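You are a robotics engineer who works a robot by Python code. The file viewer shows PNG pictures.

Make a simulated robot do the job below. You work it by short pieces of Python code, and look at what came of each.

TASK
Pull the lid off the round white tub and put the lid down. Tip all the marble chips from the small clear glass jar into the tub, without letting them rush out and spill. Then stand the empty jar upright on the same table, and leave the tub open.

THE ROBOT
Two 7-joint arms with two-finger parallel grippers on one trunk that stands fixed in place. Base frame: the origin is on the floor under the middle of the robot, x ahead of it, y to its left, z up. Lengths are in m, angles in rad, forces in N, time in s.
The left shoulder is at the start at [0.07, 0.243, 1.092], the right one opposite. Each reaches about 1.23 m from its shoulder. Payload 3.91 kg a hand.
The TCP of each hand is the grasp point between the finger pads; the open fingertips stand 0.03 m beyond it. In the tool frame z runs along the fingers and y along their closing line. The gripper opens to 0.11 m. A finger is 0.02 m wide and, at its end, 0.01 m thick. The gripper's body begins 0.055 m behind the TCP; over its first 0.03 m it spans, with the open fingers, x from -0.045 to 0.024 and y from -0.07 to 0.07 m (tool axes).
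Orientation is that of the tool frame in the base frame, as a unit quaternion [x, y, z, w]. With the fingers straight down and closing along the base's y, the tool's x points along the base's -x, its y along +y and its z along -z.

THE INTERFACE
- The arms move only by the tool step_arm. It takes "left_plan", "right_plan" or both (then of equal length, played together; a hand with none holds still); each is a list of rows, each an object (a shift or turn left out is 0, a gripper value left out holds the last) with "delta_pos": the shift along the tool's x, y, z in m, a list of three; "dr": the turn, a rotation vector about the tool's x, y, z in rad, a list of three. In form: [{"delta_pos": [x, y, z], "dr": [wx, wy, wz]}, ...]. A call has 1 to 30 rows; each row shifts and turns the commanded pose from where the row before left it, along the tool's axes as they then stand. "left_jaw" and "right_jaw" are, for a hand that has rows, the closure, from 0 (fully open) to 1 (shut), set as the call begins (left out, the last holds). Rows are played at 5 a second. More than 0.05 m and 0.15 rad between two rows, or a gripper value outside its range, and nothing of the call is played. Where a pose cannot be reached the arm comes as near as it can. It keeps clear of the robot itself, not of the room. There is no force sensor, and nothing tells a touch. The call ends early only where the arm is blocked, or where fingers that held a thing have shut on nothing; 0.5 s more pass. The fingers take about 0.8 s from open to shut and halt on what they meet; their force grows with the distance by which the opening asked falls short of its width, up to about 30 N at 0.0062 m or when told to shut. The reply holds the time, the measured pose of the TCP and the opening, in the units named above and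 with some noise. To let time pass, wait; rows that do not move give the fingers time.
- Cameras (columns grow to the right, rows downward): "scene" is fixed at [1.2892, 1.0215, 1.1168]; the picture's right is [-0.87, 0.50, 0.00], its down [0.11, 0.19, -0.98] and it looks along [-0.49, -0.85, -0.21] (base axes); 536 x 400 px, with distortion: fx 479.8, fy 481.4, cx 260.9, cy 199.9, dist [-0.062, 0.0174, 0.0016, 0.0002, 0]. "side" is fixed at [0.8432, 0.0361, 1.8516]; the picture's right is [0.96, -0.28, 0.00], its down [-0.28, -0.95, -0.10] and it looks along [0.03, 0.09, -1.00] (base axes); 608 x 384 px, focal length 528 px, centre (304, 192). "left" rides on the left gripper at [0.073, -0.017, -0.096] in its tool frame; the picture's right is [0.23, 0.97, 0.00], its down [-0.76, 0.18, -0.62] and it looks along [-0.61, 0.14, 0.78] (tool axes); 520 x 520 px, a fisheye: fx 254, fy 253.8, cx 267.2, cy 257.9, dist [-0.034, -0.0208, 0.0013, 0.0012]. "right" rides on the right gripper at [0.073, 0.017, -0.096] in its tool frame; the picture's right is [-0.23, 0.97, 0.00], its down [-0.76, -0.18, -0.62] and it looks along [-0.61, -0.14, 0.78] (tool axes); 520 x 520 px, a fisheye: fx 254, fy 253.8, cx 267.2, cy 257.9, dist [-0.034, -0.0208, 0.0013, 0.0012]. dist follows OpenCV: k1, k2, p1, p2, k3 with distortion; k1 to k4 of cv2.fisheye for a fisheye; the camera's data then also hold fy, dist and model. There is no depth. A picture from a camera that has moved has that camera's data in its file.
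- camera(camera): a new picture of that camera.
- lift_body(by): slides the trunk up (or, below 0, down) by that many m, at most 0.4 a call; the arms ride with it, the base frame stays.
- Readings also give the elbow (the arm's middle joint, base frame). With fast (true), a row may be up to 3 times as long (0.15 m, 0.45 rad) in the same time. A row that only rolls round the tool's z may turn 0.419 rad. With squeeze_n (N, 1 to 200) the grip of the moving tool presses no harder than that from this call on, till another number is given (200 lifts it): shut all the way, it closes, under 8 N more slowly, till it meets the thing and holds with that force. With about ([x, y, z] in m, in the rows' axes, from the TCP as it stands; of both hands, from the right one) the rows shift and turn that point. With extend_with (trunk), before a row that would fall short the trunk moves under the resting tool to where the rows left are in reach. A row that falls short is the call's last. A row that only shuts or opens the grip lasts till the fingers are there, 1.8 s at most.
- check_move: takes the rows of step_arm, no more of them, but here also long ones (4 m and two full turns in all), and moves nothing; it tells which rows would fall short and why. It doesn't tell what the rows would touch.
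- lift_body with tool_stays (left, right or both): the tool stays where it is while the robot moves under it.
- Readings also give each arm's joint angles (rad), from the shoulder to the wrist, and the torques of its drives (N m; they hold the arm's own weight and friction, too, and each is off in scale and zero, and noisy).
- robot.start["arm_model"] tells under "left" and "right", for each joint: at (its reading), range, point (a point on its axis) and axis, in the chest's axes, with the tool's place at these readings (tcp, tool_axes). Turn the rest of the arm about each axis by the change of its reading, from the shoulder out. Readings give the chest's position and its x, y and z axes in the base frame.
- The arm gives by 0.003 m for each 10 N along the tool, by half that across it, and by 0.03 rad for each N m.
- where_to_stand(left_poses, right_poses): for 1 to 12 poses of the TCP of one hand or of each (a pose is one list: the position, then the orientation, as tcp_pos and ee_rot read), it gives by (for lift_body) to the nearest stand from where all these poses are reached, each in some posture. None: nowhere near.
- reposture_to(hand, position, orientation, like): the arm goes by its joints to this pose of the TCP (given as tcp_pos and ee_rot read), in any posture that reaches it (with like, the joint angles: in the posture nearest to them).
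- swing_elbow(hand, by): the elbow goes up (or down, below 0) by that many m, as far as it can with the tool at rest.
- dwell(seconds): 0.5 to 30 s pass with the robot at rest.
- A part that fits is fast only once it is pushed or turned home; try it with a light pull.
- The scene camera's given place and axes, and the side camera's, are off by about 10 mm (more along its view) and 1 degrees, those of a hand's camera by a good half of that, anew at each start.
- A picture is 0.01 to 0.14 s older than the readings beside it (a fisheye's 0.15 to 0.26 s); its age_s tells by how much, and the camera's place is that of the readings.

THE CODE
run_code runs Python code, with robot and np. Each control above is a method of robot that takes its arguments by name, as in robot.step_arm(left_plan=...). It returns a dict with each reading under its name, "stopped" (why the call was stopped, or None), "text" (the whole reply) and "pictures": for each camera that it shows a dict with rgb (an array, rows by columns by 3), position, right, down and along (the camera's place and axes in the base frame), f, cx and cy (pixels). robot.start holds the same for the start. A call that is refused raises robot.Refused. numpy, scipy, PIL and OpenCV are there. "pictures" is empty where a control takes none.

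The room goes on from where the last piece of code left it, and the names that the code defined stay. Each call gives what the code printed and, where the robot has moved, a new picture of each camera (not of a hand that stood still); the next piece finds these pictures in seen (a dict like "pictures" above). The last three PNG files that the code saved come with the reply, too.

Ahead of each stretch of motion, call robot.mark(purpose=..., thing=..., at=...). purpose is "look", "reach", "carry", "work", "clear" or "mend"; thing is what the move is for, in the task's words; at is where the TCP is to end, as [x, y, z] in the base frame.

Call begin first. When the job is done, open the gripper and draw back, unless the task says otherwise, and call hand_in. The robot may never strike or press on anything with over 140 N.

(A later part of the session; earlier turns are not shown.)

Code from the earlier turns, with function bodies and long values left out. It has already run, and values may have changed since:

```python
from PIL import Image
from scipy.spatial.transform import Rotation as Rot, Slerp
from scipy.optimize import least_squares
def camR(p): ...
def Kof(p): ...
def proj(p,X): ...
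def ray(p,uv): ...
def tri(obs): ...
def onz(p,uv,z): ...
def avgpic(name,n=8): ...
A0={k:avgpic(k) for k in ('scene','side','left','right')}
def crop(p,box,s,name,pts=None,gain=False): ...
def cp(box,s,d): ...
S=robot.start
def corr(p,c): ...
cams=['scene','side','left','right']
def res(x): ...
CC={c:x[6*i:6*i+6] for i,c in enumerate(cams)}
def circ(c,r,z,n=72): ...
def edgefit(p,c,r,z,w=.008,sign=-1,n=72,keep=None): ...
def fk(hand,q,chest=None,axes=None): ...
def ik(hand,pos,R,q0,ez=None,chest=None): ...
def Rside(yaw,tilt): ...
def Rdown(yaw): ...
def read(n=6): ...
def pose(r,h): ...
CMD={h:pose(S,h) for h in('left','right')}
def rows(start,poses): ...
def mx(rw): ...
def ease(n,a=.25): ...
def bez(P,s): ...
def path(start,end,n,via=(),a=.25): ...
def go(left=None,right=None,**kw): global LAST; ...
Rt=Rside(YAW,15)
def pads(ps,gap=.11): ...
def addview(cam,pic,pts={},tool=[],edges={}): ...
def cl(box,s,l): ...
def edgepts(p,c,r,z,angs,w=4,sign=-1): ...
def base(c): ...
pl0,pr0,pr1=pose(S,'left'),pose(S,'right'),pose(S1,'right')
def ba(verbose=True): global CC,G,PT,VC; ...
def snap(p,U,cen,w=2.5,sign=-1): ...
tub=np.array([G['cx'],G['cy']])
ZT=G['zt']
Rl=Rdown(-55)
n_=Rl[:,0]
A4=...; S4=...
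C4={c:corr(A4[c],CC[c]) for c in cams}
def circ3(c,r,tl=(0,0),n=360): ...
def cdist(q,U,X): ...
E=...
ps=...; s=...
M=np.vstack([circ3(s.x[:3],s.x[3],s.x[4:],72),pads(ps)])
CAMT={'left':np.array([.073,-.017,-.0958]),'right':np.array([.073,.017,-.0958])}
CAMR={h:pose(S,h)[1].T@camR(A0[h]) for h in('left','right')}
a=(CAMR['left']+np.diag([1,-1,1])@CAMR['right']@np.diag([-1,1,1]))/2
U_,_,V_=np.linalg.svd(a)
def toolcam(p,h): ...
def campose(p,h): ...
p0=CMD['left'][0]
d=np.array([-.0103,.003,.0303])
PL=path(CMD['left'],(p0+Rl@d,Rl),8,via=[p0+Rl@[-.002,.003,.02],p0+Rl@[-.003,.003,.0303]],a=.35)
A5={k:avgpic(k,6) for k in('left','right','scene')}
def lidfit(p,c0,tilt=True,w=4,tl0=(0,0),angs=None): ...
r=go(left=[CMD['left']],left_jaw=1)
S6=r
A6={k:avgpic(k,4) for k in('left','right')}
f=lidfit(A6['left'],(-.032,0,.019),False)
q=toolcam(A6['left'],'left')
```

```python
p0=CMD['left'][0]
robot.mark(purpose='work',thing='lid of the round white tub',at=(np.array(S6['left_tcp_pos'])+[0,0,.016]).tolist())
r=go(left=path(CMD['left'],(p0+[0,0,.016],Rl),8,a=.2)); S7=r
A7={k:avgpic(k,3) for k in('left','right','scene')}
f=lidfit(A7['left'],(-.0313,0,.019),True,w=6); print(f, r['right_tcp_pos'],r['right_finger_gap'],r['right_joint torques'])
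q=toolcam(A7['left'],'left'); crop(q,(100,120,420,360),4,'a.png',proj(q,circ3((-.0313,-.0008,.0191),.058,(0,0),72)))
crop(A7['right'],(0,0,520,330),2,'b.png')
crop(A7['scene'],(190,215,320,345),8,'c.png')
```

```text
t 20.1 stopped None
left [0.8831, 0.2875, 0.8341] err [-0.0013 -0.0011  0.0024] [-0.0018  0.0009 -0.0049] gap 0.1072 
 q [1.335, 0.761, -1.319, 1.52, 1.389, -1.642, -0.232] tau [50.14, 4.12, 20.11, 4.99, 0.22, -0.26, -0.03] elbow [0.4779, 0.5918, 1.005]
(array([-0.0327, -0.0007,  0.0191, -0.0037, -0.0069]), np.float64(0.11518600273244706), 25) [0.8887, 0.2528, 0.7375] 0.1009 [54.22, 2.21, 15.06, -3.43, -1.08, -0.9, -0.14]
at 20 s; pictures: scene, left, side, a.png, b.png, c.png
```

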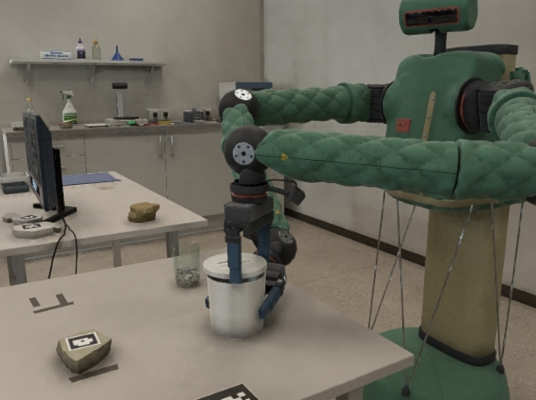

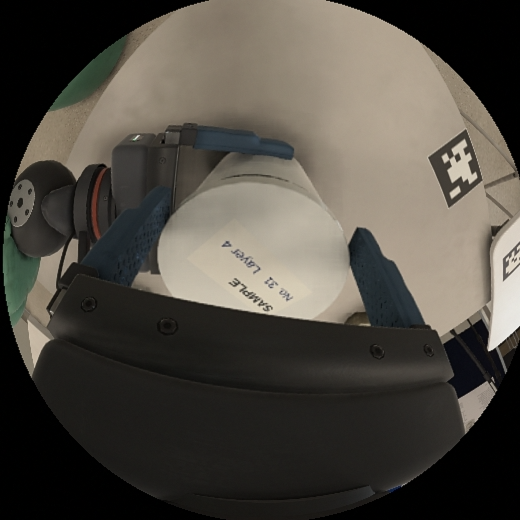

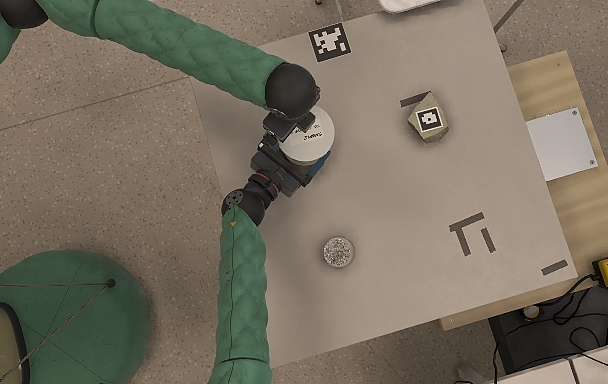

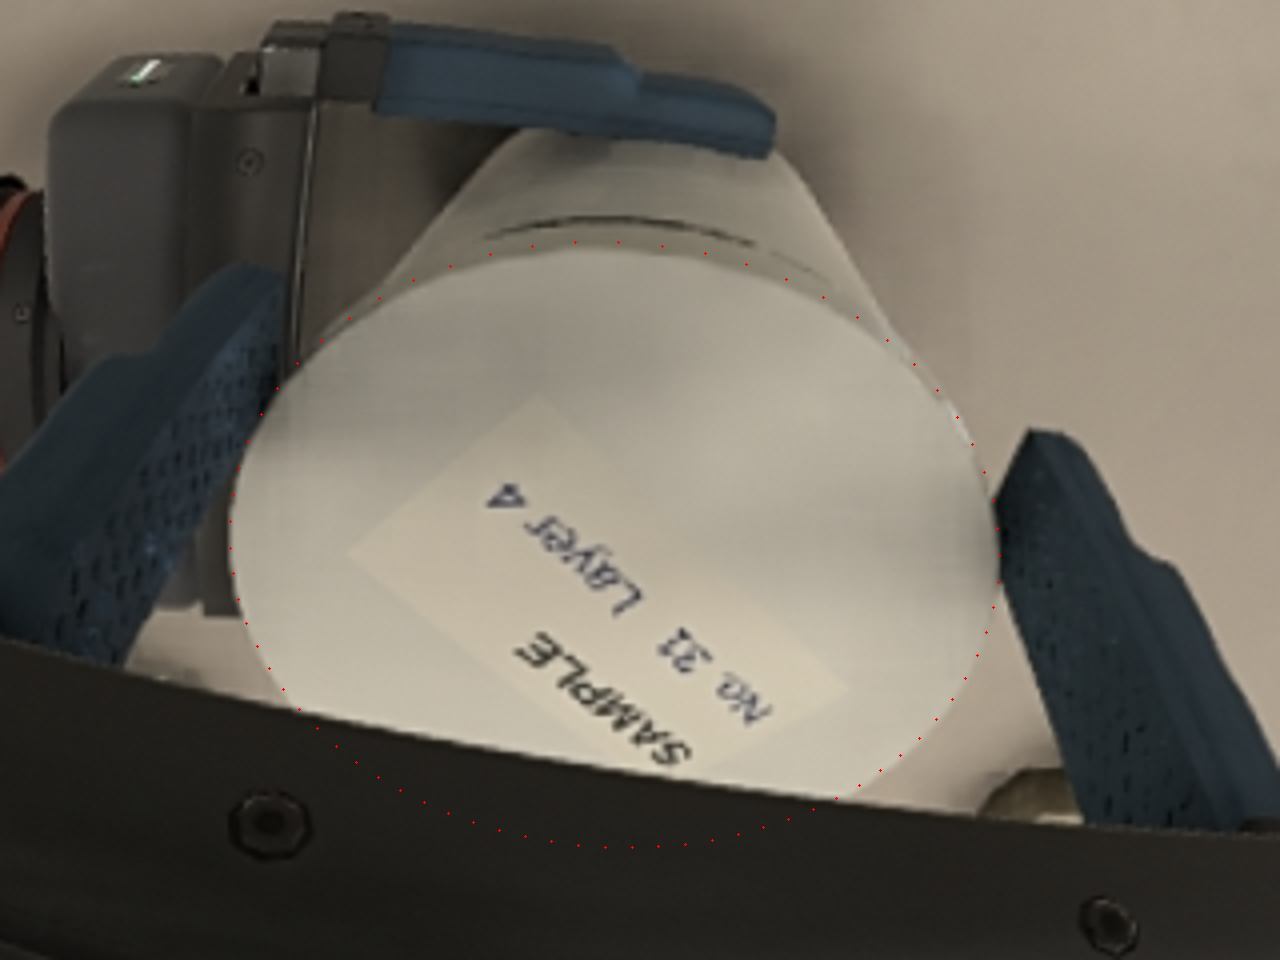

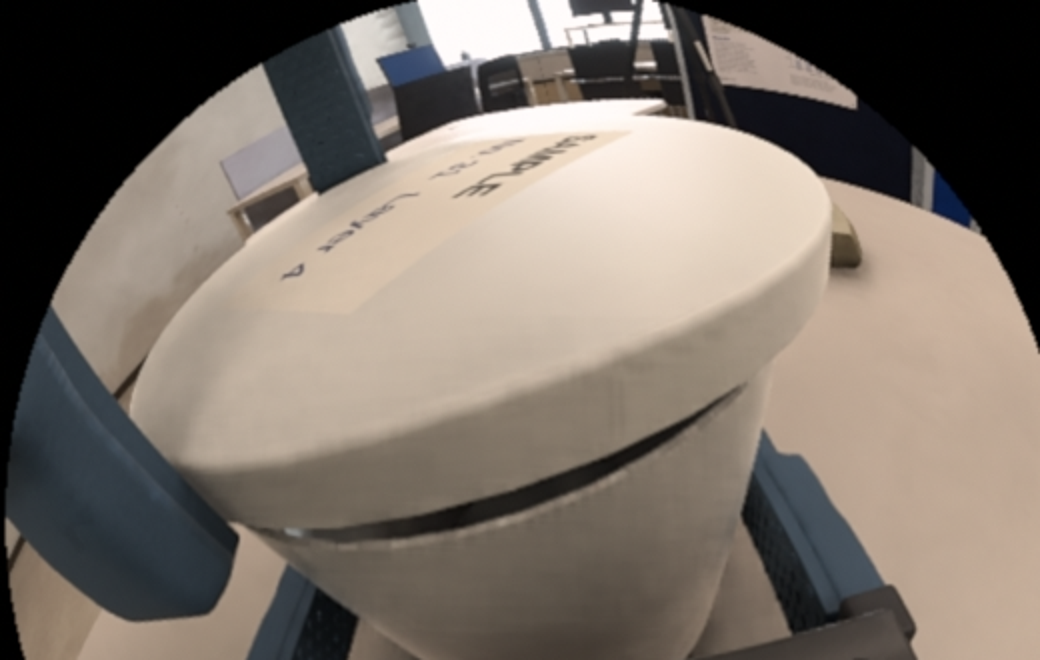

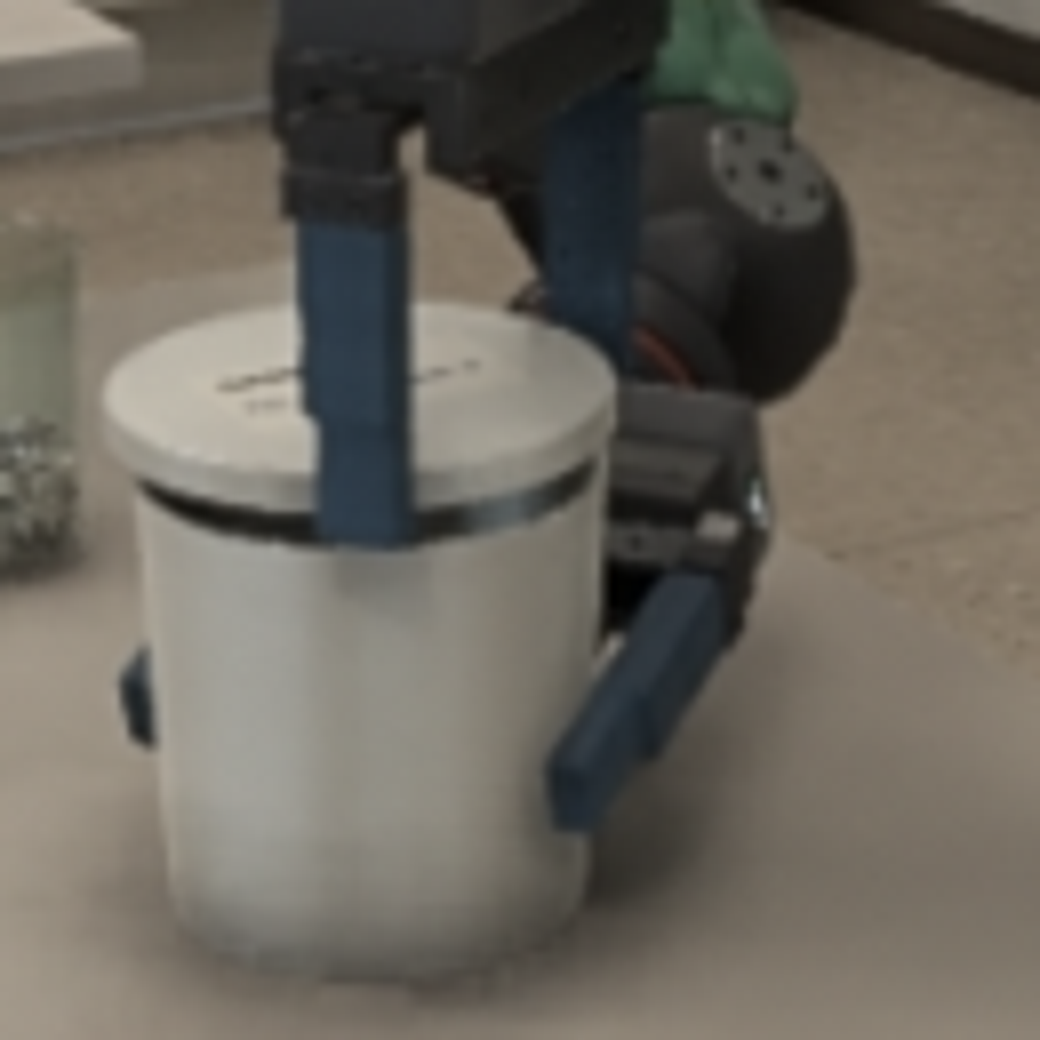

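```python
def polypath(start,end,n,via,a=.25,smooth=.02):
    # rounded polyline, even in length
    Pts=np.array([start[0],*via,end[0]],float); L=np.r_[0,np.cumsum(np.linalg.norm(np.diff(Pts,axis=0),axis=1))]
    u=np.linspace(0,L[-1],400); X=np.c_[[np.interp(u,L,Pts[:,k]) for k in range(3)]].T
    from scipy.ndimage import gaussian_filter1d
    Xp=np.vstack([2*X[0]-X[:0:-1],X,2*X[-1]-X[-2::-1]]); X=gaussian_filter1d(Xp,smooth/(u[1]),axis=0)[399:799]
    l=np.r_[0,np.cumsum(np.linalg.norm(np.diff(X,axis=0),axis=1))]; l/=l[-1]
    sl=Slerp([0,1],Rot.from_matrix([start[1],end[1]]))
    return [(np.array([np.interp(s,l,X[:,k]) for k in range(3)]),sl(min(s,1)).as_matrix()) for s in ease(n,a)]
p0=CMD['left'][0]; pe=np.array([p0[0]-.080,p0[1]+.150,.7203-.0025])
PL=polypath(CMD['left'],(pe,Rl),17,[p0+[0,0,.025],[pe[0],pe[1],p0[2]+.015]],a=.35,smooth=.02)
print(mx(rows(CMD['left'],PL)))
robot.mark(purpose='carry',thing='lid of the round white tub',at=[pe[0],pe[1],.7203])
r=go(left=PL,squeeze_n=12); S8=r
A8={k:avgpic(k,3) for k in('left','scene')}
f=lidfit(A8['left'],(-.033,0,.019),True,w=6); print(f)
crop(A8['scene'],(210,270,400,400),6,'c.png')
print(campose(A8['left'],'left')[0])
```

```text
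(17, np.float64(0.0271), np.float64(0.0))
t 23.7 stopped None
left [0.8031, 0.4388, 0.7194] err [-0.0013  0.0002  0.0016] [-0.0018  0.0009 -0.0049] gap 0.1071 
 q [1.173, 1.018, -1.34, 1.628, 1.353, -1.466, -0.365] tau [39.93, 12.09, 19.22, 4.93, 0.32, -0.22, -0.04] elbow [0.3621, 0.6866, 0.9775]
(array([-0.0324, -0.0006,  0.019 ,  0.0005,  0.0054]), np.float64(0.2146796580065396), 26)
[0.8037 0.4391 0.7193]
at 24 s; pictures: scene, left, side, c.png
```

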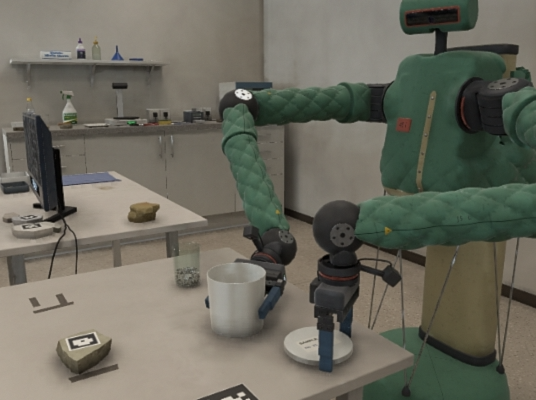

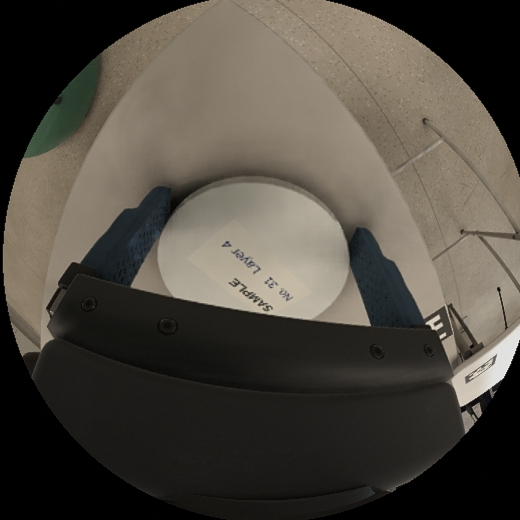

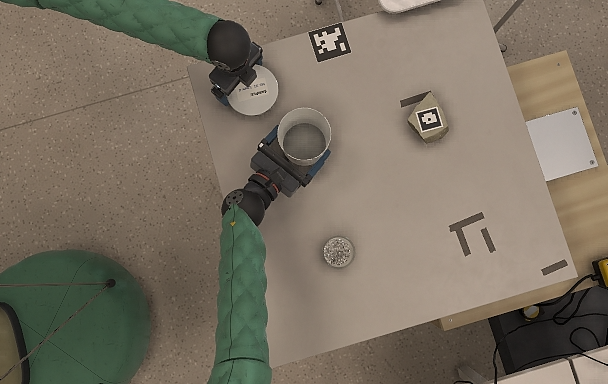

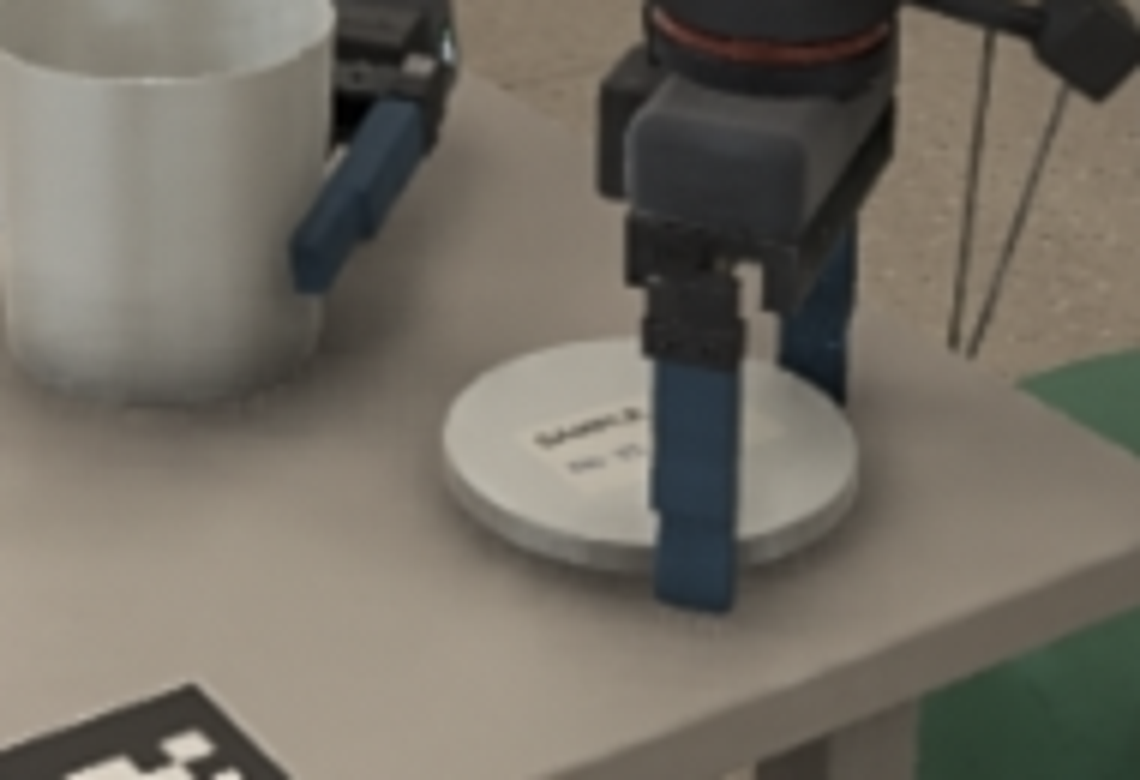

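```python
p0=CMD['left'][0]; pe=p0+n_*.09+[0,0,.22]
robot.mark(purpose='clear',thing='lid of the round white tub',at=pe.tolist())
r=go(left=[CMD['left']],left_jaw=0)
r=go(left=path(CMD['left'],(pe,Rl),10,via=[p0+n_*.025+[0,0,.05]],a=.4)); S9=r
A9={k:avgpic(k,6) for k in cams}; C9={c:corr(A9[c],CC[c]) for c in cams}
C9['side']=corr(C9['side'],VC[1]); C9['scene']=corr(C9['scene'],VC[0])
C0={c:corr(corr(A0[c],CC[c]),VC[i]) for i,c in enumerate(cams)}
print(edgefit(C9['side'],(.9,.014),.031,.782,w=.004))
print(edgefit(C0['right'],(.9,.014),.031,.782,w=.004,sign=1))
jar=np.array([.8995,.0148]); tub=np.array([.9003,.2622])
M=np.vstack([circ(tub,.055,.797),circ(jar,.029,ZT,36),circ(jar,.0315,.782,36)])
im=[crop(C9['scene'],(160,230,280,320),8,None,proj(C9['scene'],M),True),crop(C0['right'],(330,95,450,185),8,None,proj(C0['right'],M),True)]
Image.fromarray(np.vstack(im)).save('a.png')
crop(C9['side'],(265,95,375,280),7,'b.png',proj(C9['side'],M),True)
crop(C9['right'],(0,0,520,400),2,'c.png',proj(C9['right'],M))
```

```text
t 24.3 stopped None
left [0.8034, 0.4387, 0.7193] err [-0.001   0.0001  0.0015] [-0.0026  0.0036 -0.0005] gap 0.1099 
 q [1.173, 1.018, -1.34, 1.627, 1.354, -1.466, -0.367] tau [41.39, 11.86, 19.41, 5.3, 0.39, -0.31, -0.09] elbow [0.3627, 0.6824, 0.9771]
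t 26.7 stopped None
left [0.7501, 0.5127, 0.9409] err [-0.0027  0.0003  0.0031] [-0.0026  0.0036 -0.0049] gap 0.1099 
 q [1.381, 1.194, -1.237, 1.754, 1.525, -1.733, -0.419] tau [35.63, 7.47, 19.27, 3.03, 0.18, -0.29, 0.14] elbow [0.3038, 0.7312, 1.0621]
(array([0.8993, 0.0149, 0.0298]), np.float64(0.0002139097204239826), 69)
(array([0.8994, 0.0128, 0.0335]), np.float64(0.0004664303049224869), 67)
at 27 s; pictures: scene, left, side, a.png, b.png, c.png
```

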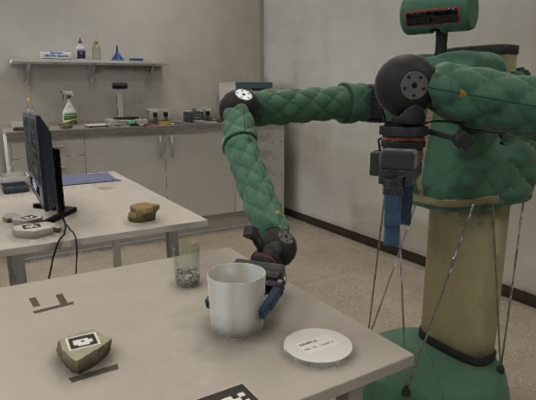

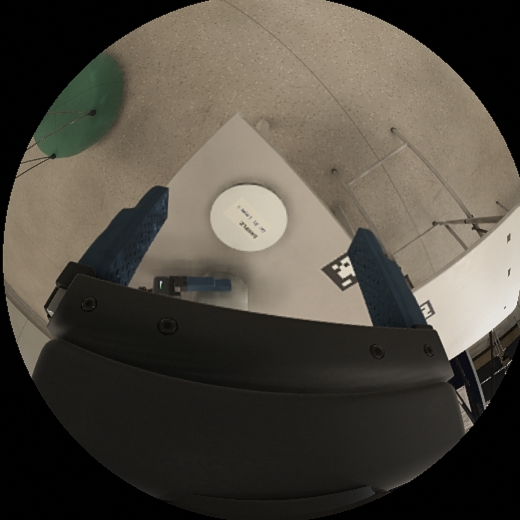

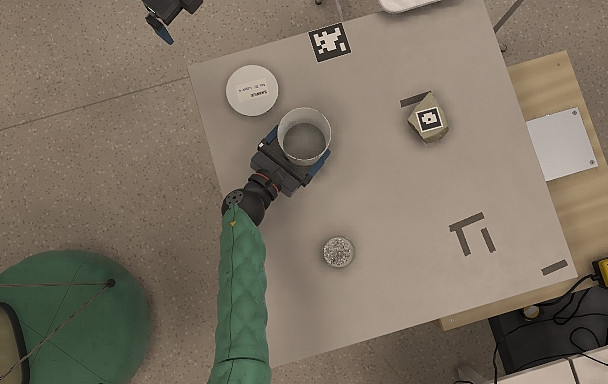

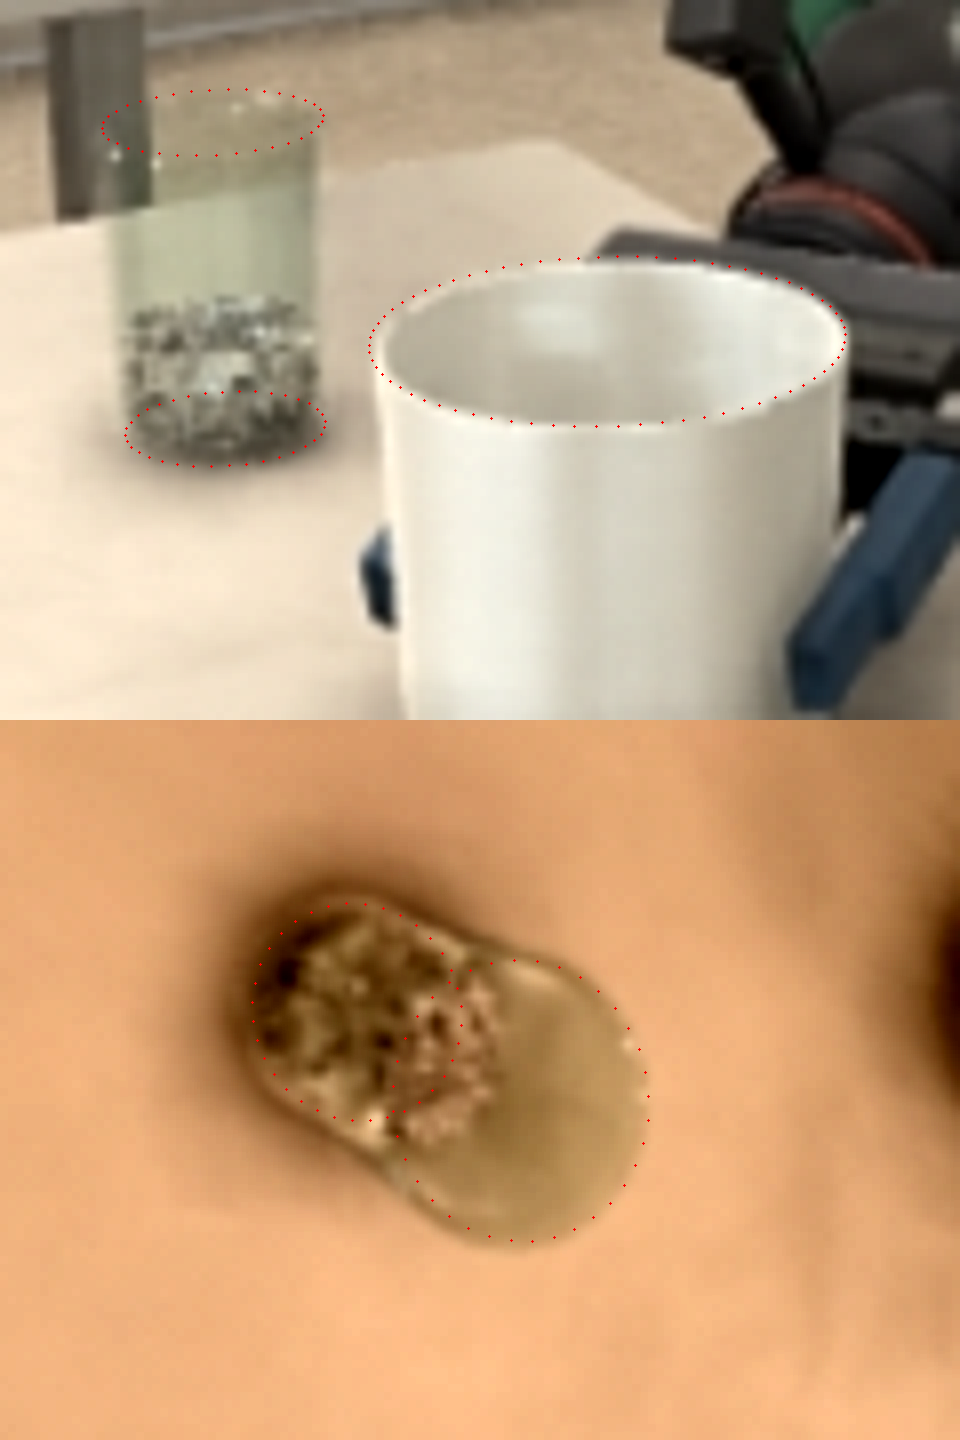

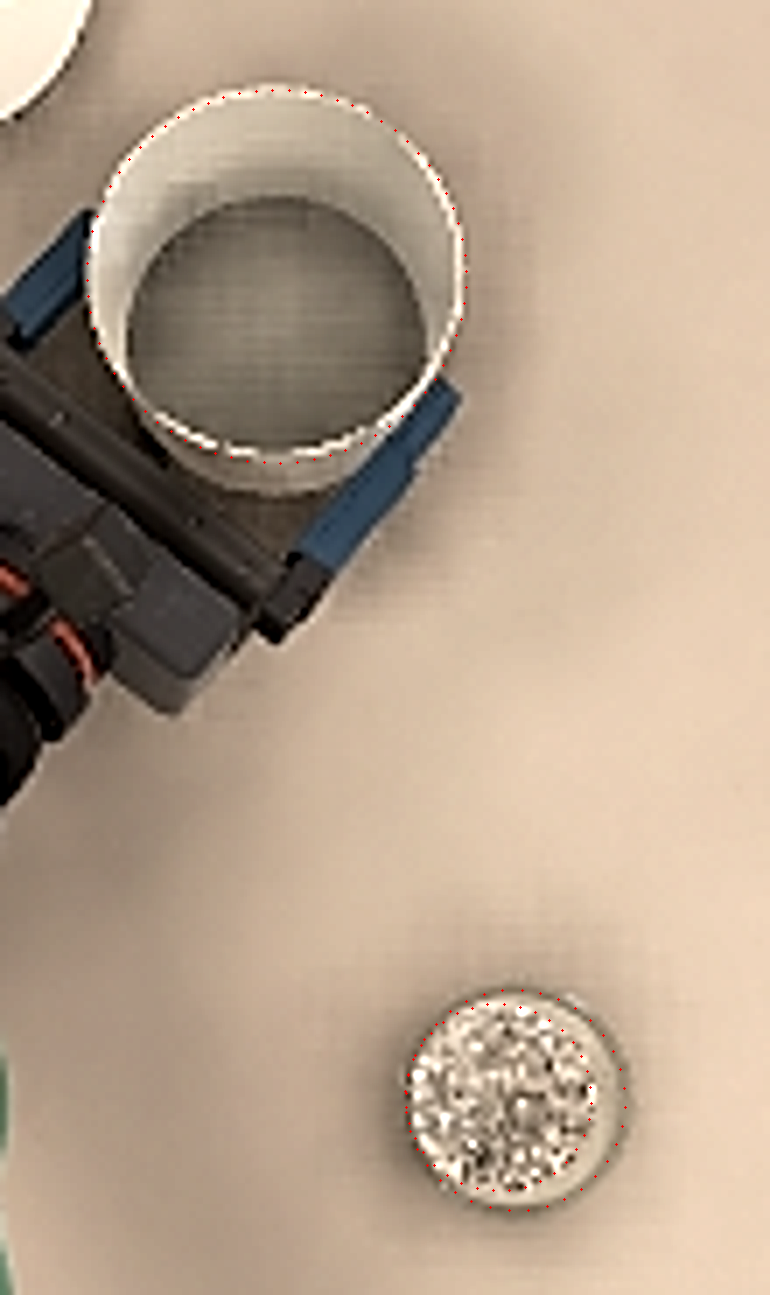

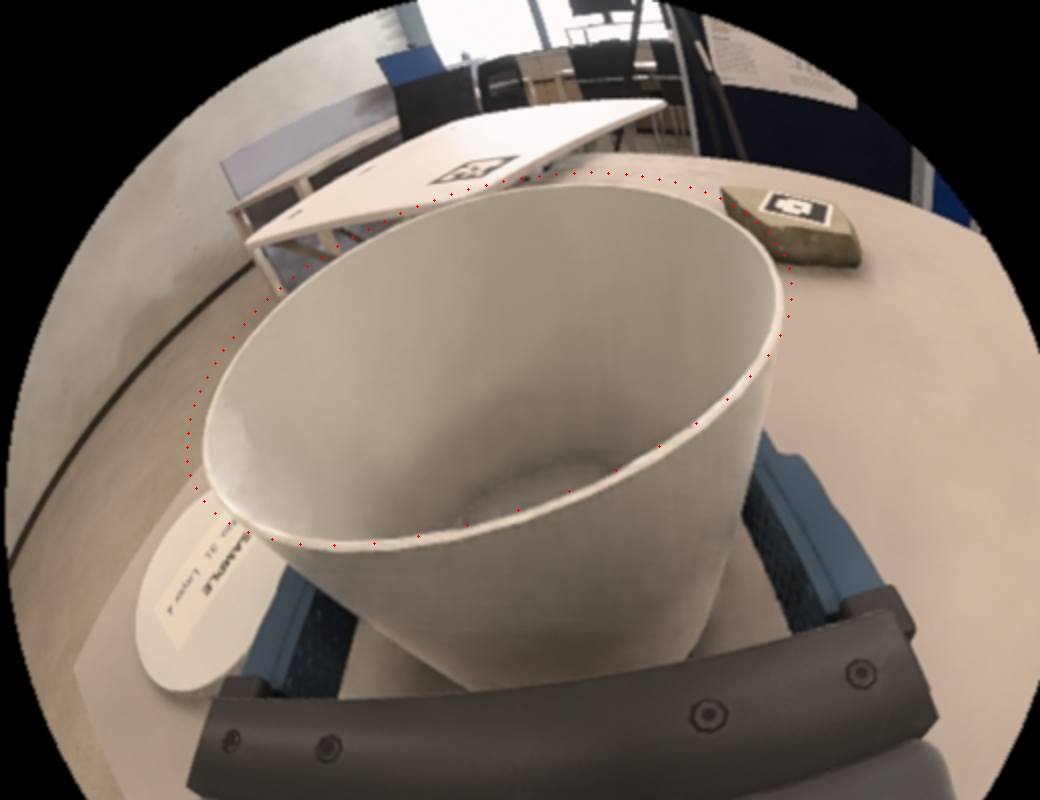

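```python
def boxpts(x,y,z,s=.004):
    g=np.meshgrid(*[np.linspace(a,b,max(2,int(abs(b-a)/s)+1)) for a,b in(x,y,z)],indexing='ij'); X=np.stack(g,-1); m=np.ones(X.shape[:3],bool); m[1:-1,1:-1,1:-1]=False; return X[m]
def handpts(gap):
    L=[boxpts((-.024,.024),(-.065,.065),(-.10,-.055)),boxpts((-.045,-.02),(-.025,.025),(-.10,-.055)),boxpts((-.04,.04),(-.04,.04),(-.23,-.10),.01),boxpts((.062,.11),(-.003,.04),(-.14,-.086))]
    for s in(-1,1):
        L+=[boxpts((-.01,.01),(s*gap/2,s*(gap/2+.01)),(0,.031),.003),boxpts((-.011,.011),(s*gap/2,s*(gap/2+.015)),(-.07,.005),.003)]
    return np.vstack(L)
def dwall(X,c,r0,r1,z1):
    rr=np.linalg.norm(X[:,:2]-c,axis=1); Pp=np.c_[rr,X[:,2]]; a=np.array([r0,ZT]); b=np.array([r1,z1]); t=np.clip((Pp-a)@(b-a)/((b-a)@(b-a)),0,1); return np.linalg.norm(Pp-a-t[:,None]*(b-a),axis=1).min()
ZR=.796; HJ=.093; RJ=.032; HG=.040
Rj=Rside(35,15); pj=np.r_[jar,ZT+HG]-Rj[:,2]*.008; OFF=np.array([-.0017,-.0008,.0025])
p0=CMD['right'][0]; prej=pj-Rj[:,2]*.06
PR=polypath(CMD['right'],(prej-OFF,Rj),20,[p0-Rt[:,2]*.105,[.775,.09,.765],pj-Rj[:,2]*.125+[0,.01,0]],a=.25,smooth=.022)
H=handpts(.11)
for p,R in PR+[(pj,Rj)]:
    X=p+H@R.T; print(p,round(dwall(X,tub,.0478,.0545,ZR),4),round(dwall(X,jar,.03,RJ,ZT+HJ),4),round(X[:,2].min()-ZT,4))
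print(mx(rows(CMD['right'],PR)))
# pour geometry
def jarpts(): return np.vstack([circ((0,0),.03+.002*z/HJ,z,48) for z in np.linspace(0,HJ,32)])
Rjt=Rside(0,15); Tj=np.array([0,0,HG])-Rjt[:,2]*.008    # tool in the jar's frame
def pourpose(th,yaw,s,h,side=1):
    Rz=Rot.from_euler('z',yaw,degrees=True).as_matrix(); Rw=Rz@Rot.from_euler('x',-side*th,degrees=True).as_matrix()
    lip=np.r_[tub,ZR+h]+Rz[:,1]*side*s; o=lip-Rw@[0,side*RJ,HJ]
    return (o+Rw@Tj,Rw@Rjt),(o,Rw)
Hc=handpts(.061); J=jarpts()
def clear(th,yaw,s,h,side=1):
    (p,R),(o,Rw)=pourpose(th,yaw,s,h,side); return min(dwall(p+Hc@R.T,tub,.0478,.0545,ZR),dwall(o+J@Rw.T,tub,.0478,.0545,ZR))
for th in (30,45,60,70,80,90,100,110,120,130,140):
    out=[]
    for s in(-.028,-.022,-.015):
        h=.12
        while clear(th,50,s,h)>.009 and h>-.03: h-=.001
        out.append(round(h,3))
    print(th,out)
for yaw in (35,50,65):
    PP=[pourpose(th,yaw,-.022,h)[0] for th,h in((30,.06),(60,.03),(80,.02),(100,.01),(120,0),(130,0),(140,0),(150,0))]
    print(yaw,robot.check_move(right_plan=rows(CMD['right'],PR[1::2]+[(pj,Rj),(pj+[0,.02,.09],Rj)]+PP))['text'])
    q=np.array(S9['right_joint angles'])
    for p,R in [(pj,Rj)]+PP:
        q,e,pts=ik('right',p,R,q,1.08); print('  ',q.round(2),round(e,3),pts[3].round(2))
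```

```text
[0.8878 0.2531 0.7355] 0.0035 0.1079 0.0175
[0.8815 0.2487 0.7375] 0.0036 0.1067 0.0196
[0.8711 0.2414 0.741 ] 0.0036 0.1054 0.023
[0.8565 0.2311 0.7457] 0.0071 0.1017 0.0277
[0.8378 0.2178 0.7518] 0.0182 0.0997 0.0338
[0.8182 0.2012 0.758 ] 0.0347 0.0973 0.04
[0.8037 0.1797 0.7617] 0.0507 0.0881 0.0437
[0.7946 0.155  0.7631] 0.0662 0.0732 0.0451
[0.787  0.1297 0.7639] 0.084 0.0588 0.0459
[0.7806 0.1041 0.7645] 0.1033 0.0459 0.0465
[0.7784 0.0779 0.7647] 0.1209 0.0322 0.0467
[0.7805 0.0516 0.7645] 0.1375 0.0235 0.0465
[0.784  0.0254 0.7642] 0.1552 0.0252 0.0462
[ 0.7877 -0.0007  0.7638] 0.1744 0.0364 0.0458
[ 0.7932 -0.0264  0.7628] 0.1937 0.0513 0.0448
[ 0.8106 -0.0377  0.7571] 0.1965 0.0531 0.0391
[ 0.8271 -0.0319  0.7512] 0.1854 0.0431 0.0332
[ 0.8384 -0.0265  0.7471] 0.1768 0.0365 0.0291
[ 0.8451 -0.0232  0.7447] 0.1717 0.0333 0.0267
[ 0.8474 -0.0221  0.7439] 0.17 0.0318 0.0259
[0.8932 0.0104 0.7308] 0.13 0.0229 0.0128
(20, np.float64(0.0264), np.float64(0.0))
30 [0.071, 0.072, 0.082]
45 [0.058, 0.062, 0.061]
60 [0.042, 0.044, 0.048]
70 [0.04, 0.043, 0.044]
80 [0.013, 0.039, 0.042]
90 [0.008, 0.019, 0.038]
100 [0.003, 0.009, 0.02]
110 [-0.001, -0.0, 0.008]
120 [-0.006, -0.005, 0.004]
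130 [-0.012, -0.008, 0.001]
140 [-0.012, -0.007, -0.001]
35 every row is in reach
   [ 1.59  0.46 -2.22  1.66 -0.5  -0.65 -0.84] 0.0 [ 0.57 -0.46  1.08]
   [ 1.58  0.19 -2.01  1.48 -0.07 -0.78 -1.72] 0.0 [ 0.61 -0.31  1.08]
   [ 1.58  0.16 -2.05  1.47 -0.15 -0.93 -2.13] 0.0 [ 0.61 -0.3   1.08]
   [ 1.58  0.15 -2.07  1.47 -0.21 -1.01 -2.42] 0.0 [ 0.61 -0.29  1.08]
   [ 1.58  0.12 -2.09  1.47 -0.29 -1.08 -2.69] 0.0 [ 0.61 -0.28  1.08]
   [ 1.59  0.1  -2.12  1.46 -0.38 -1.13 -2.96] 0.0 [ 0.61 -0.26  1.08]
   [ 1.66  0.03 -2.24  1.45 -0.37 -1.18 -3.  ] 0.007 [ 0.61 -0.23  1.12]
   [ 1.75 -0.07 -2.41  1.45 -0.31 -1.24 -3.  ] 0.014 [ 0.6  -0.18  1.16]
   [ 1.83 -0.18 -2.57  1.44 -0.25 -1.29 -3.  ] 0.031 [ 0.59 -0.12  1.2 ]
50 every row is in reach
   [ 1.59  0.46 -2.22  1.66 -0.5  -0.65 -0.84] 0.0 [ 0.57 -0.46  1.08]
   [ 1.58  0.21 -2.02  1.4  -0.31 -0.46 -1.56] 0.0 [ 0.61 -0.32  1.08]
   [ 1.58  0.18 -2.06  1.4  -0.39 -0.62 -1.97] 0.0 [ 0.61 -0.31  1.08]
   [ 1.58  0.17 -2.07  1.41 -0.46 -0.72 -2.24] 0.0 [ 0.61 -0.3   1.08]
   [ 1.58  0.16 -2.1   1.41 -0.55 -0.81 -2.5 ] 0.0 [ 0.61 -0.29  1.08]
   [ 1.59  0.13 -2.13  1.41 -0.65 -0.88 -2.75] 0.0 [ 0.61 -0.28  1.08]
   [ 1.59  0.13 -2.14  1.42 -0.7  -0.91 -2.89] 0.0 [ 0.61 -0.28  1.08]
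   [ 1.6   0.11 -2.17  1.42 -0.74 -0.94 -3.  ] 0.002 [ 0.61 -0.27  1.09]
   [ 1.7   0.02 -2.35  1.41 -0.71 -1.05 -3.  ] 0.013 [ 0.61 -0.22  1.14]
65 every row is in reach
   [ 1.59  0.46 -2.22  1.66 -0.5  -0.65 -0.84] 0.0 [ 0.57 -0.46  1.08]
   [ 1.58  0.18 -2.04  1.27 -1.2  -0.22 -0.73] 0.0 [ 0.61 -0.31  1.08]
   [ 1.58  0.17 -2.09  1.28 -0.97 -0.39 -1.44] 0.0 [ 0.61 -0.3   1.08]
   [ 1.58  0.16 -2.1   1.3  -0.95 -0.5  -1.8 ] 0.0 [ 0.61 -0.3   1.08]
   [ 1.59  0.15 -2.12  1.31 -0.99 -0.61 -2.1 ] 0.0 [ 0.61 -0.29  1.08]
   [ 1.59  0.14 -2.15  1.32 -1.06 -0.71 -2.37] 0.0 [ 0.61 -0.29  1.08]
   [ 1.59  0.14 -2.15  1.33 -1.1  -0.75 -2.51] 0.0 [ 0.61 -0.28  1.08]
   [ 1.59  0.13 -2.16  1.33 -1.14 -0.78 -2.64] 0.0 [ 0.61 -0.28  1.08]
   [ 1.59  0.13 -2.17  1.34 -1.19 -0.81 -2.78] 0.0 [ 0.61 -0.28  1.08]
at 27 s; pictures: scene, side
```

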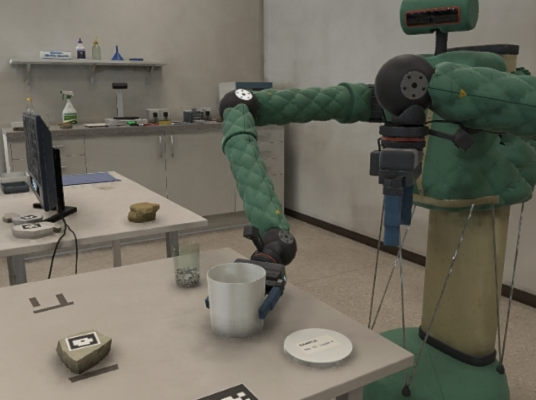

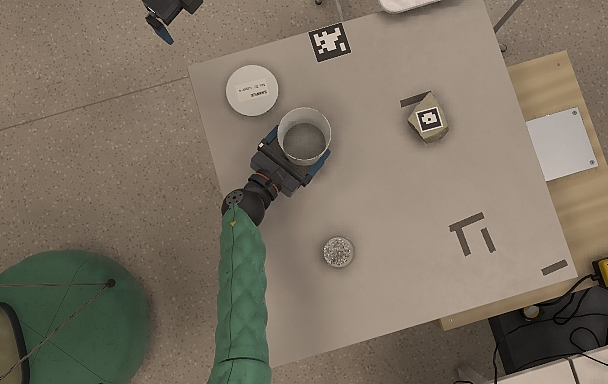

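```python
p0=CMD['right'][0]; pb=p0-Rt[:,2]*.06
robot.mark(purpose='clear',thing='round white tub',at=(pb+OFF).tolist())
r=go(right=[CMD['right']],right_jaw=0)
assert r['right_finger_gap']>.108
r=go(right=path(CMD['right'],(pb,Rt),5,a=.4))
PR=polypath(CMD['right'],(pj-OFF,Rj),20,[p0-Rt[:,2]*.105+[0,-.01,0],[.773,.09,.765],pj-Rj[:,2]*.125+[0,.005,0]],a=.28,smooth=.022)
print(mx(rows(CMD['right'],PR)),min(dwall(p+H@R.T,jar,.03,RJ,ZT+HJ) for p,R in PR),min(dwall(p+H@R.T,tub,.0478,.0545,ZR) for p,R in PR))
robot.mark(purpose='reach',thing='small clear glass jar',at=pj.tolist())
r=go(right=PR); S10=r
A10={k:avgpic(k,6) for k in('scene','side','right')}; C10={c:corr(A10[c],CC[c]) for c in A10}
M=np.vstack([circ(tub,.0545,ZR),circ(jar,.03,ZT,48),circ(jar,RJ,ZT+HJ,48)])
crop(C10['right'],(100,80,440,380),4,'a.png',proj(C10['right'],M))
crop(C10['side'],(235,95,385,320),6,'b.png',proj(C10['side'],M))
```

```text
t 27.6 stopped None
right [0.8872, 0.2527, 0.7375] err [-0.0027 -0.0018  0.0027] [-0.0025  0.0006 -0.0005] gap 0.1101 
 q [1.599, 0.063, -2.206, 1.475, -0.199, -0.771, -0.927] tau [50.78, 1.87, 14.45, -2.2, -1.42, -0.42, 0.06] elbow [0.6122, -0.247, 1.0859]
t 29.1 stopped None
right [0.8398, 0.2216, 0.7511] err [-0.0026  0.0003  0.0008] [-0.0025  0.0006 -0.0005] gap 0.1101 
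 q [1.639, 0.131, -2.218, 1.646, -0.201, -0.864, -0.941] tau [50.79, 2.6, 15.59, -1.75, -1.12, -0.73, -0.11] elbow [0.6085, -0.2826, 1.1111]
(20, np.float64(0.0277), np.float64(0.0)) 0.021130681009406287 0.016025454495448347
t 33.6 stopped None
right [0.8914, 0.0097, 0.7305] err [-0.0035 -0.0015  0.0022] [-0.001   0.0011  0.0006] gap 0.1101 
 q [1.552, 0.503, -2.149, 1.691, -0.48, -0.644, -0.935] tau [51.85, 2.74, 17.35, -0.29, -1.01, -0.75, 0.25] elbow [0.557, -0.4727, 1.0624]
at 34 s; pictures: scene, right, side, a.png, b.png
```

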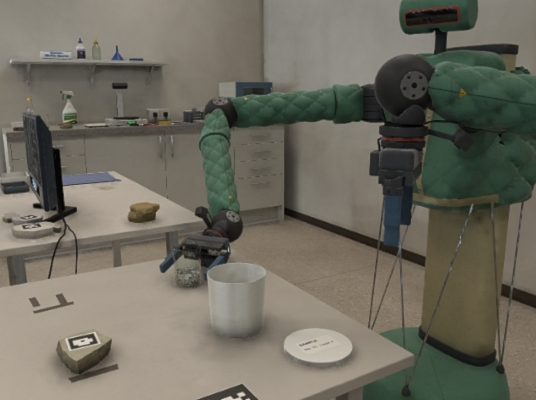

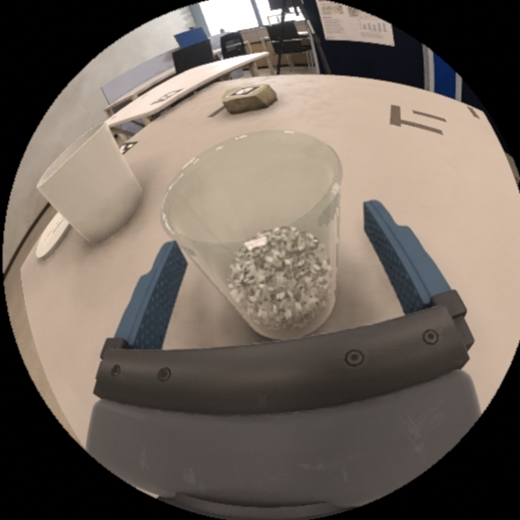

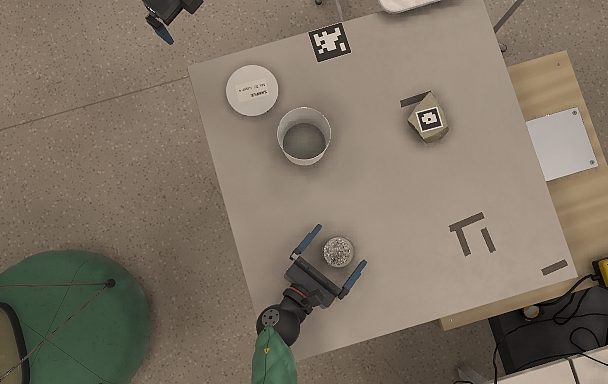

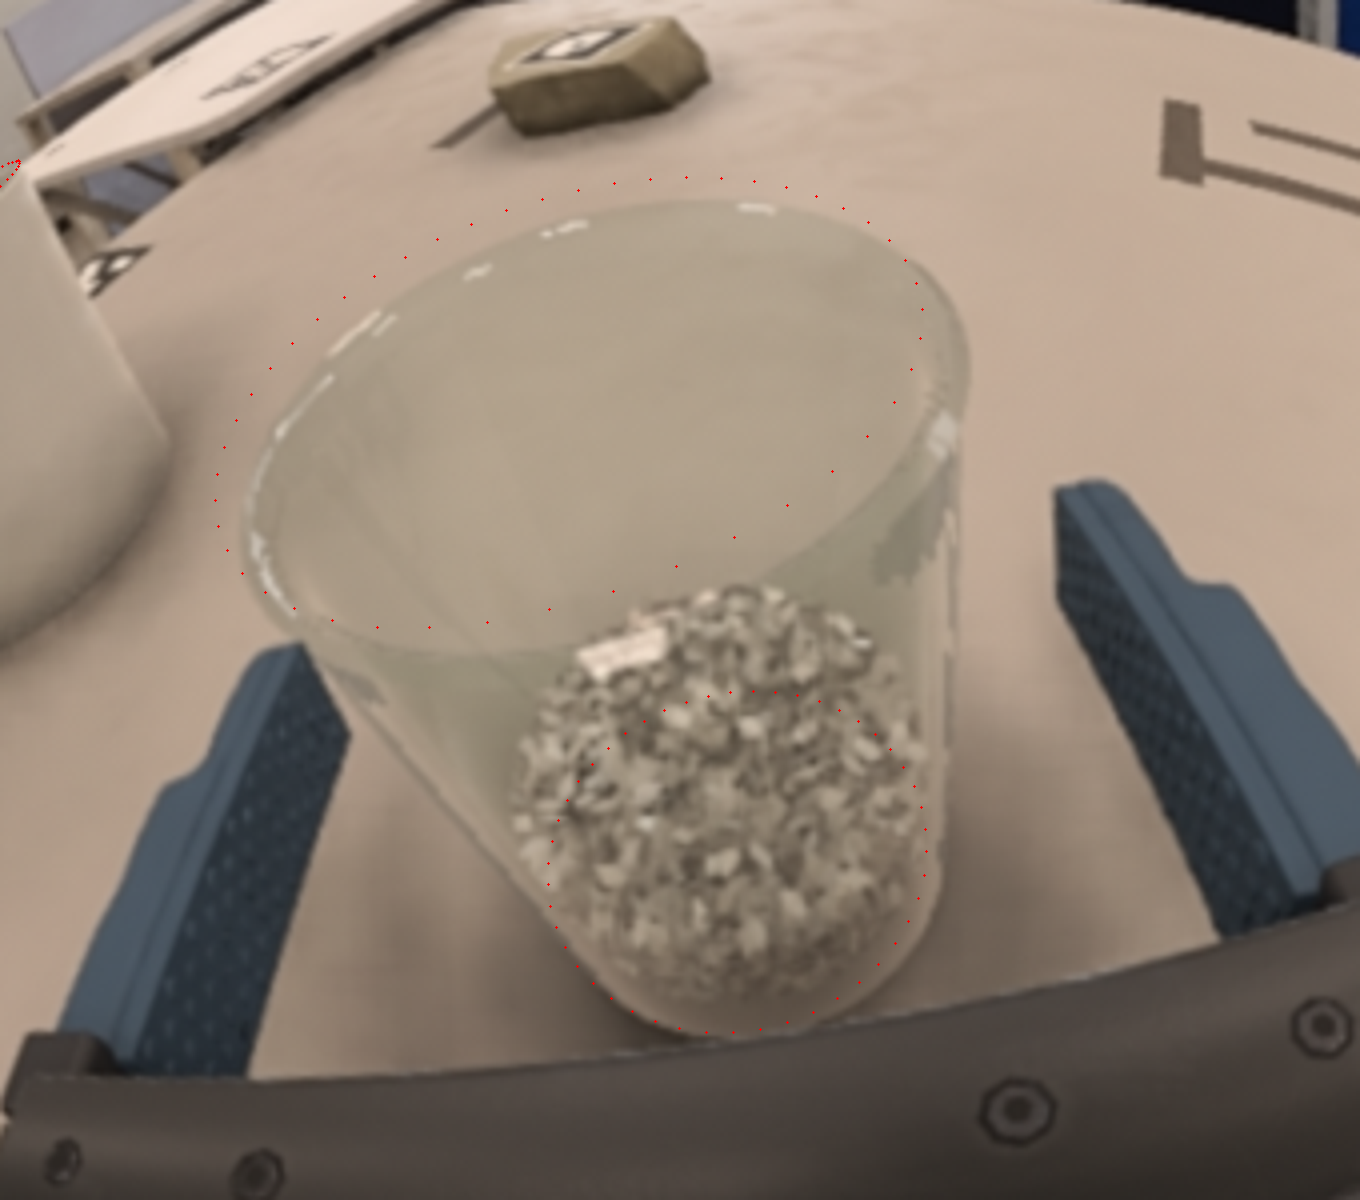

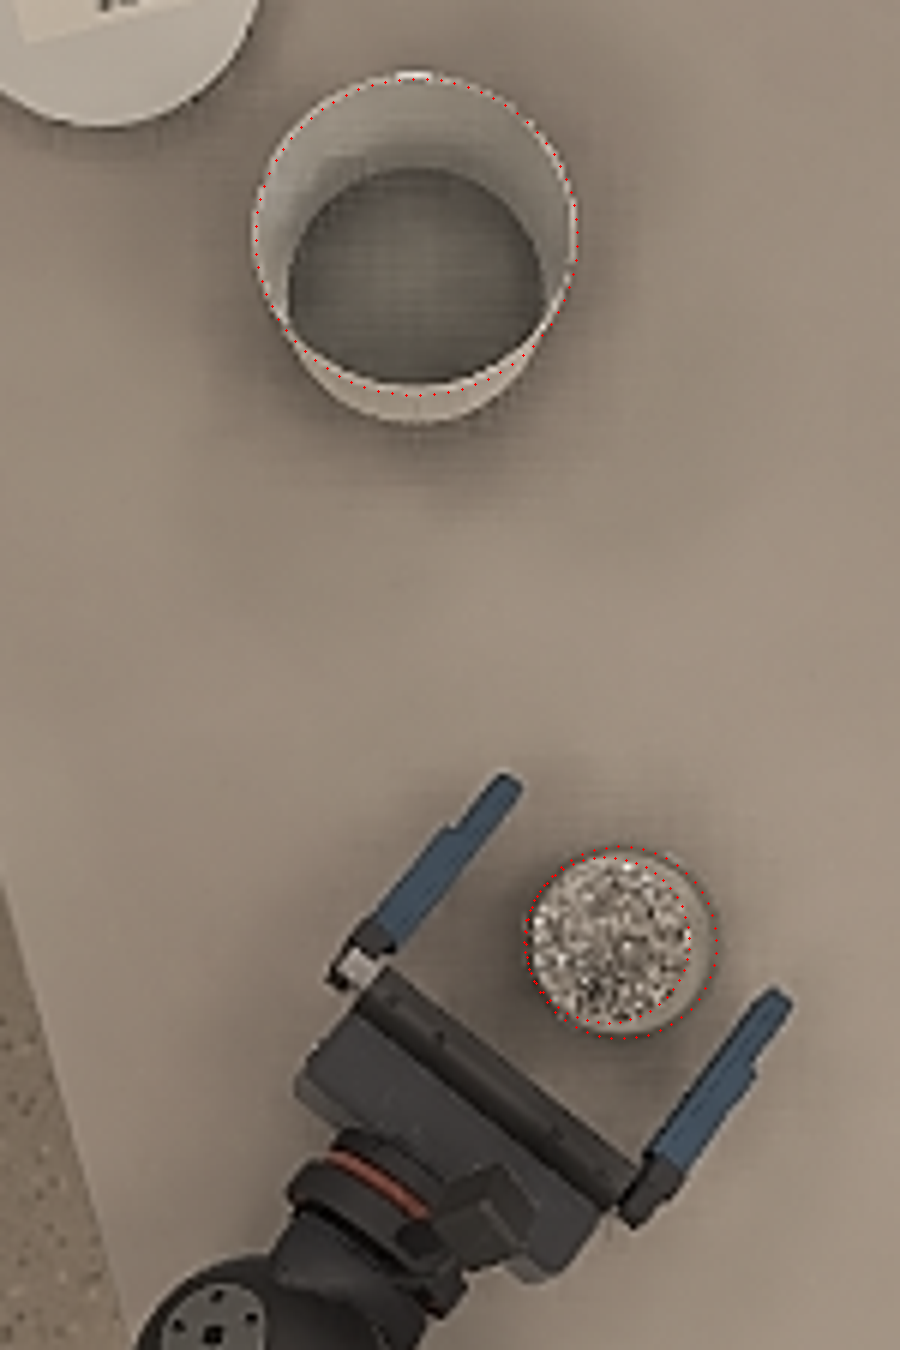

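```python
U=cl((100,80),4,[(242,530),(255,455),(320,358),(420,279),(540,222),(700,199),(830,217),(925,270),(971,365),(262,603)])
q=C10['right']
for rr in(.032,.033):
    s=least_squares(lambda x:cdist(q,U,circ3(x[:3],rr)),[*jar,.782],x_scale=.001); ps=campose(A10['right'],'right')
    print(rr,s.x,abs(s.fun).max(),Rside(35,0).T@(s.x-ps[0]))
dy=(Rside(35,0).T@(s.x-ps[0]))[1]; print(dy)
r=go(right=[(CMD['right'][0]+Rj[:,1]*np.clip(dy,-.003,.003),Rj)]*6,right_jaw=1,squeeze_n=22); S11=r
A11={k:avgpic(k,6) for k in('side','right')}; C11={c:corr(A11[c],CC[c]) for c in A11}
crop(C11['right'],(100,80,440,380),4,'a.png',proj(C11['right'],circ3(s.x,.033,n=48)))
```

```text
0.032 [0.8981 0.0105 0.78  ] 1.2234853330282418 [0.0511 0.0037 0.0043]
0.033 [0.8997 0.0122 0.7786] 1.2234853622222832 [0.0496 0.0033 0.0066]
0.0033067920786022742
t 35.2 stopped None
right [0.8937, 0.0084, 0.7302] err [-0.0029 -0.0003  0.0019] [-0.0003  0.0043  0.0017] gap 0.0637 
 q [1.55, 0.504, -2.145, 1.686, -0.482, -0.637, -0.934] tau [50.81, 2.27, 18.81, -0.56, -1.21, -0.39, 0.07] elbow [0.5559, -0.4775, 1.0621]
at 36 s; pictures: scene, right, side, a.png
```

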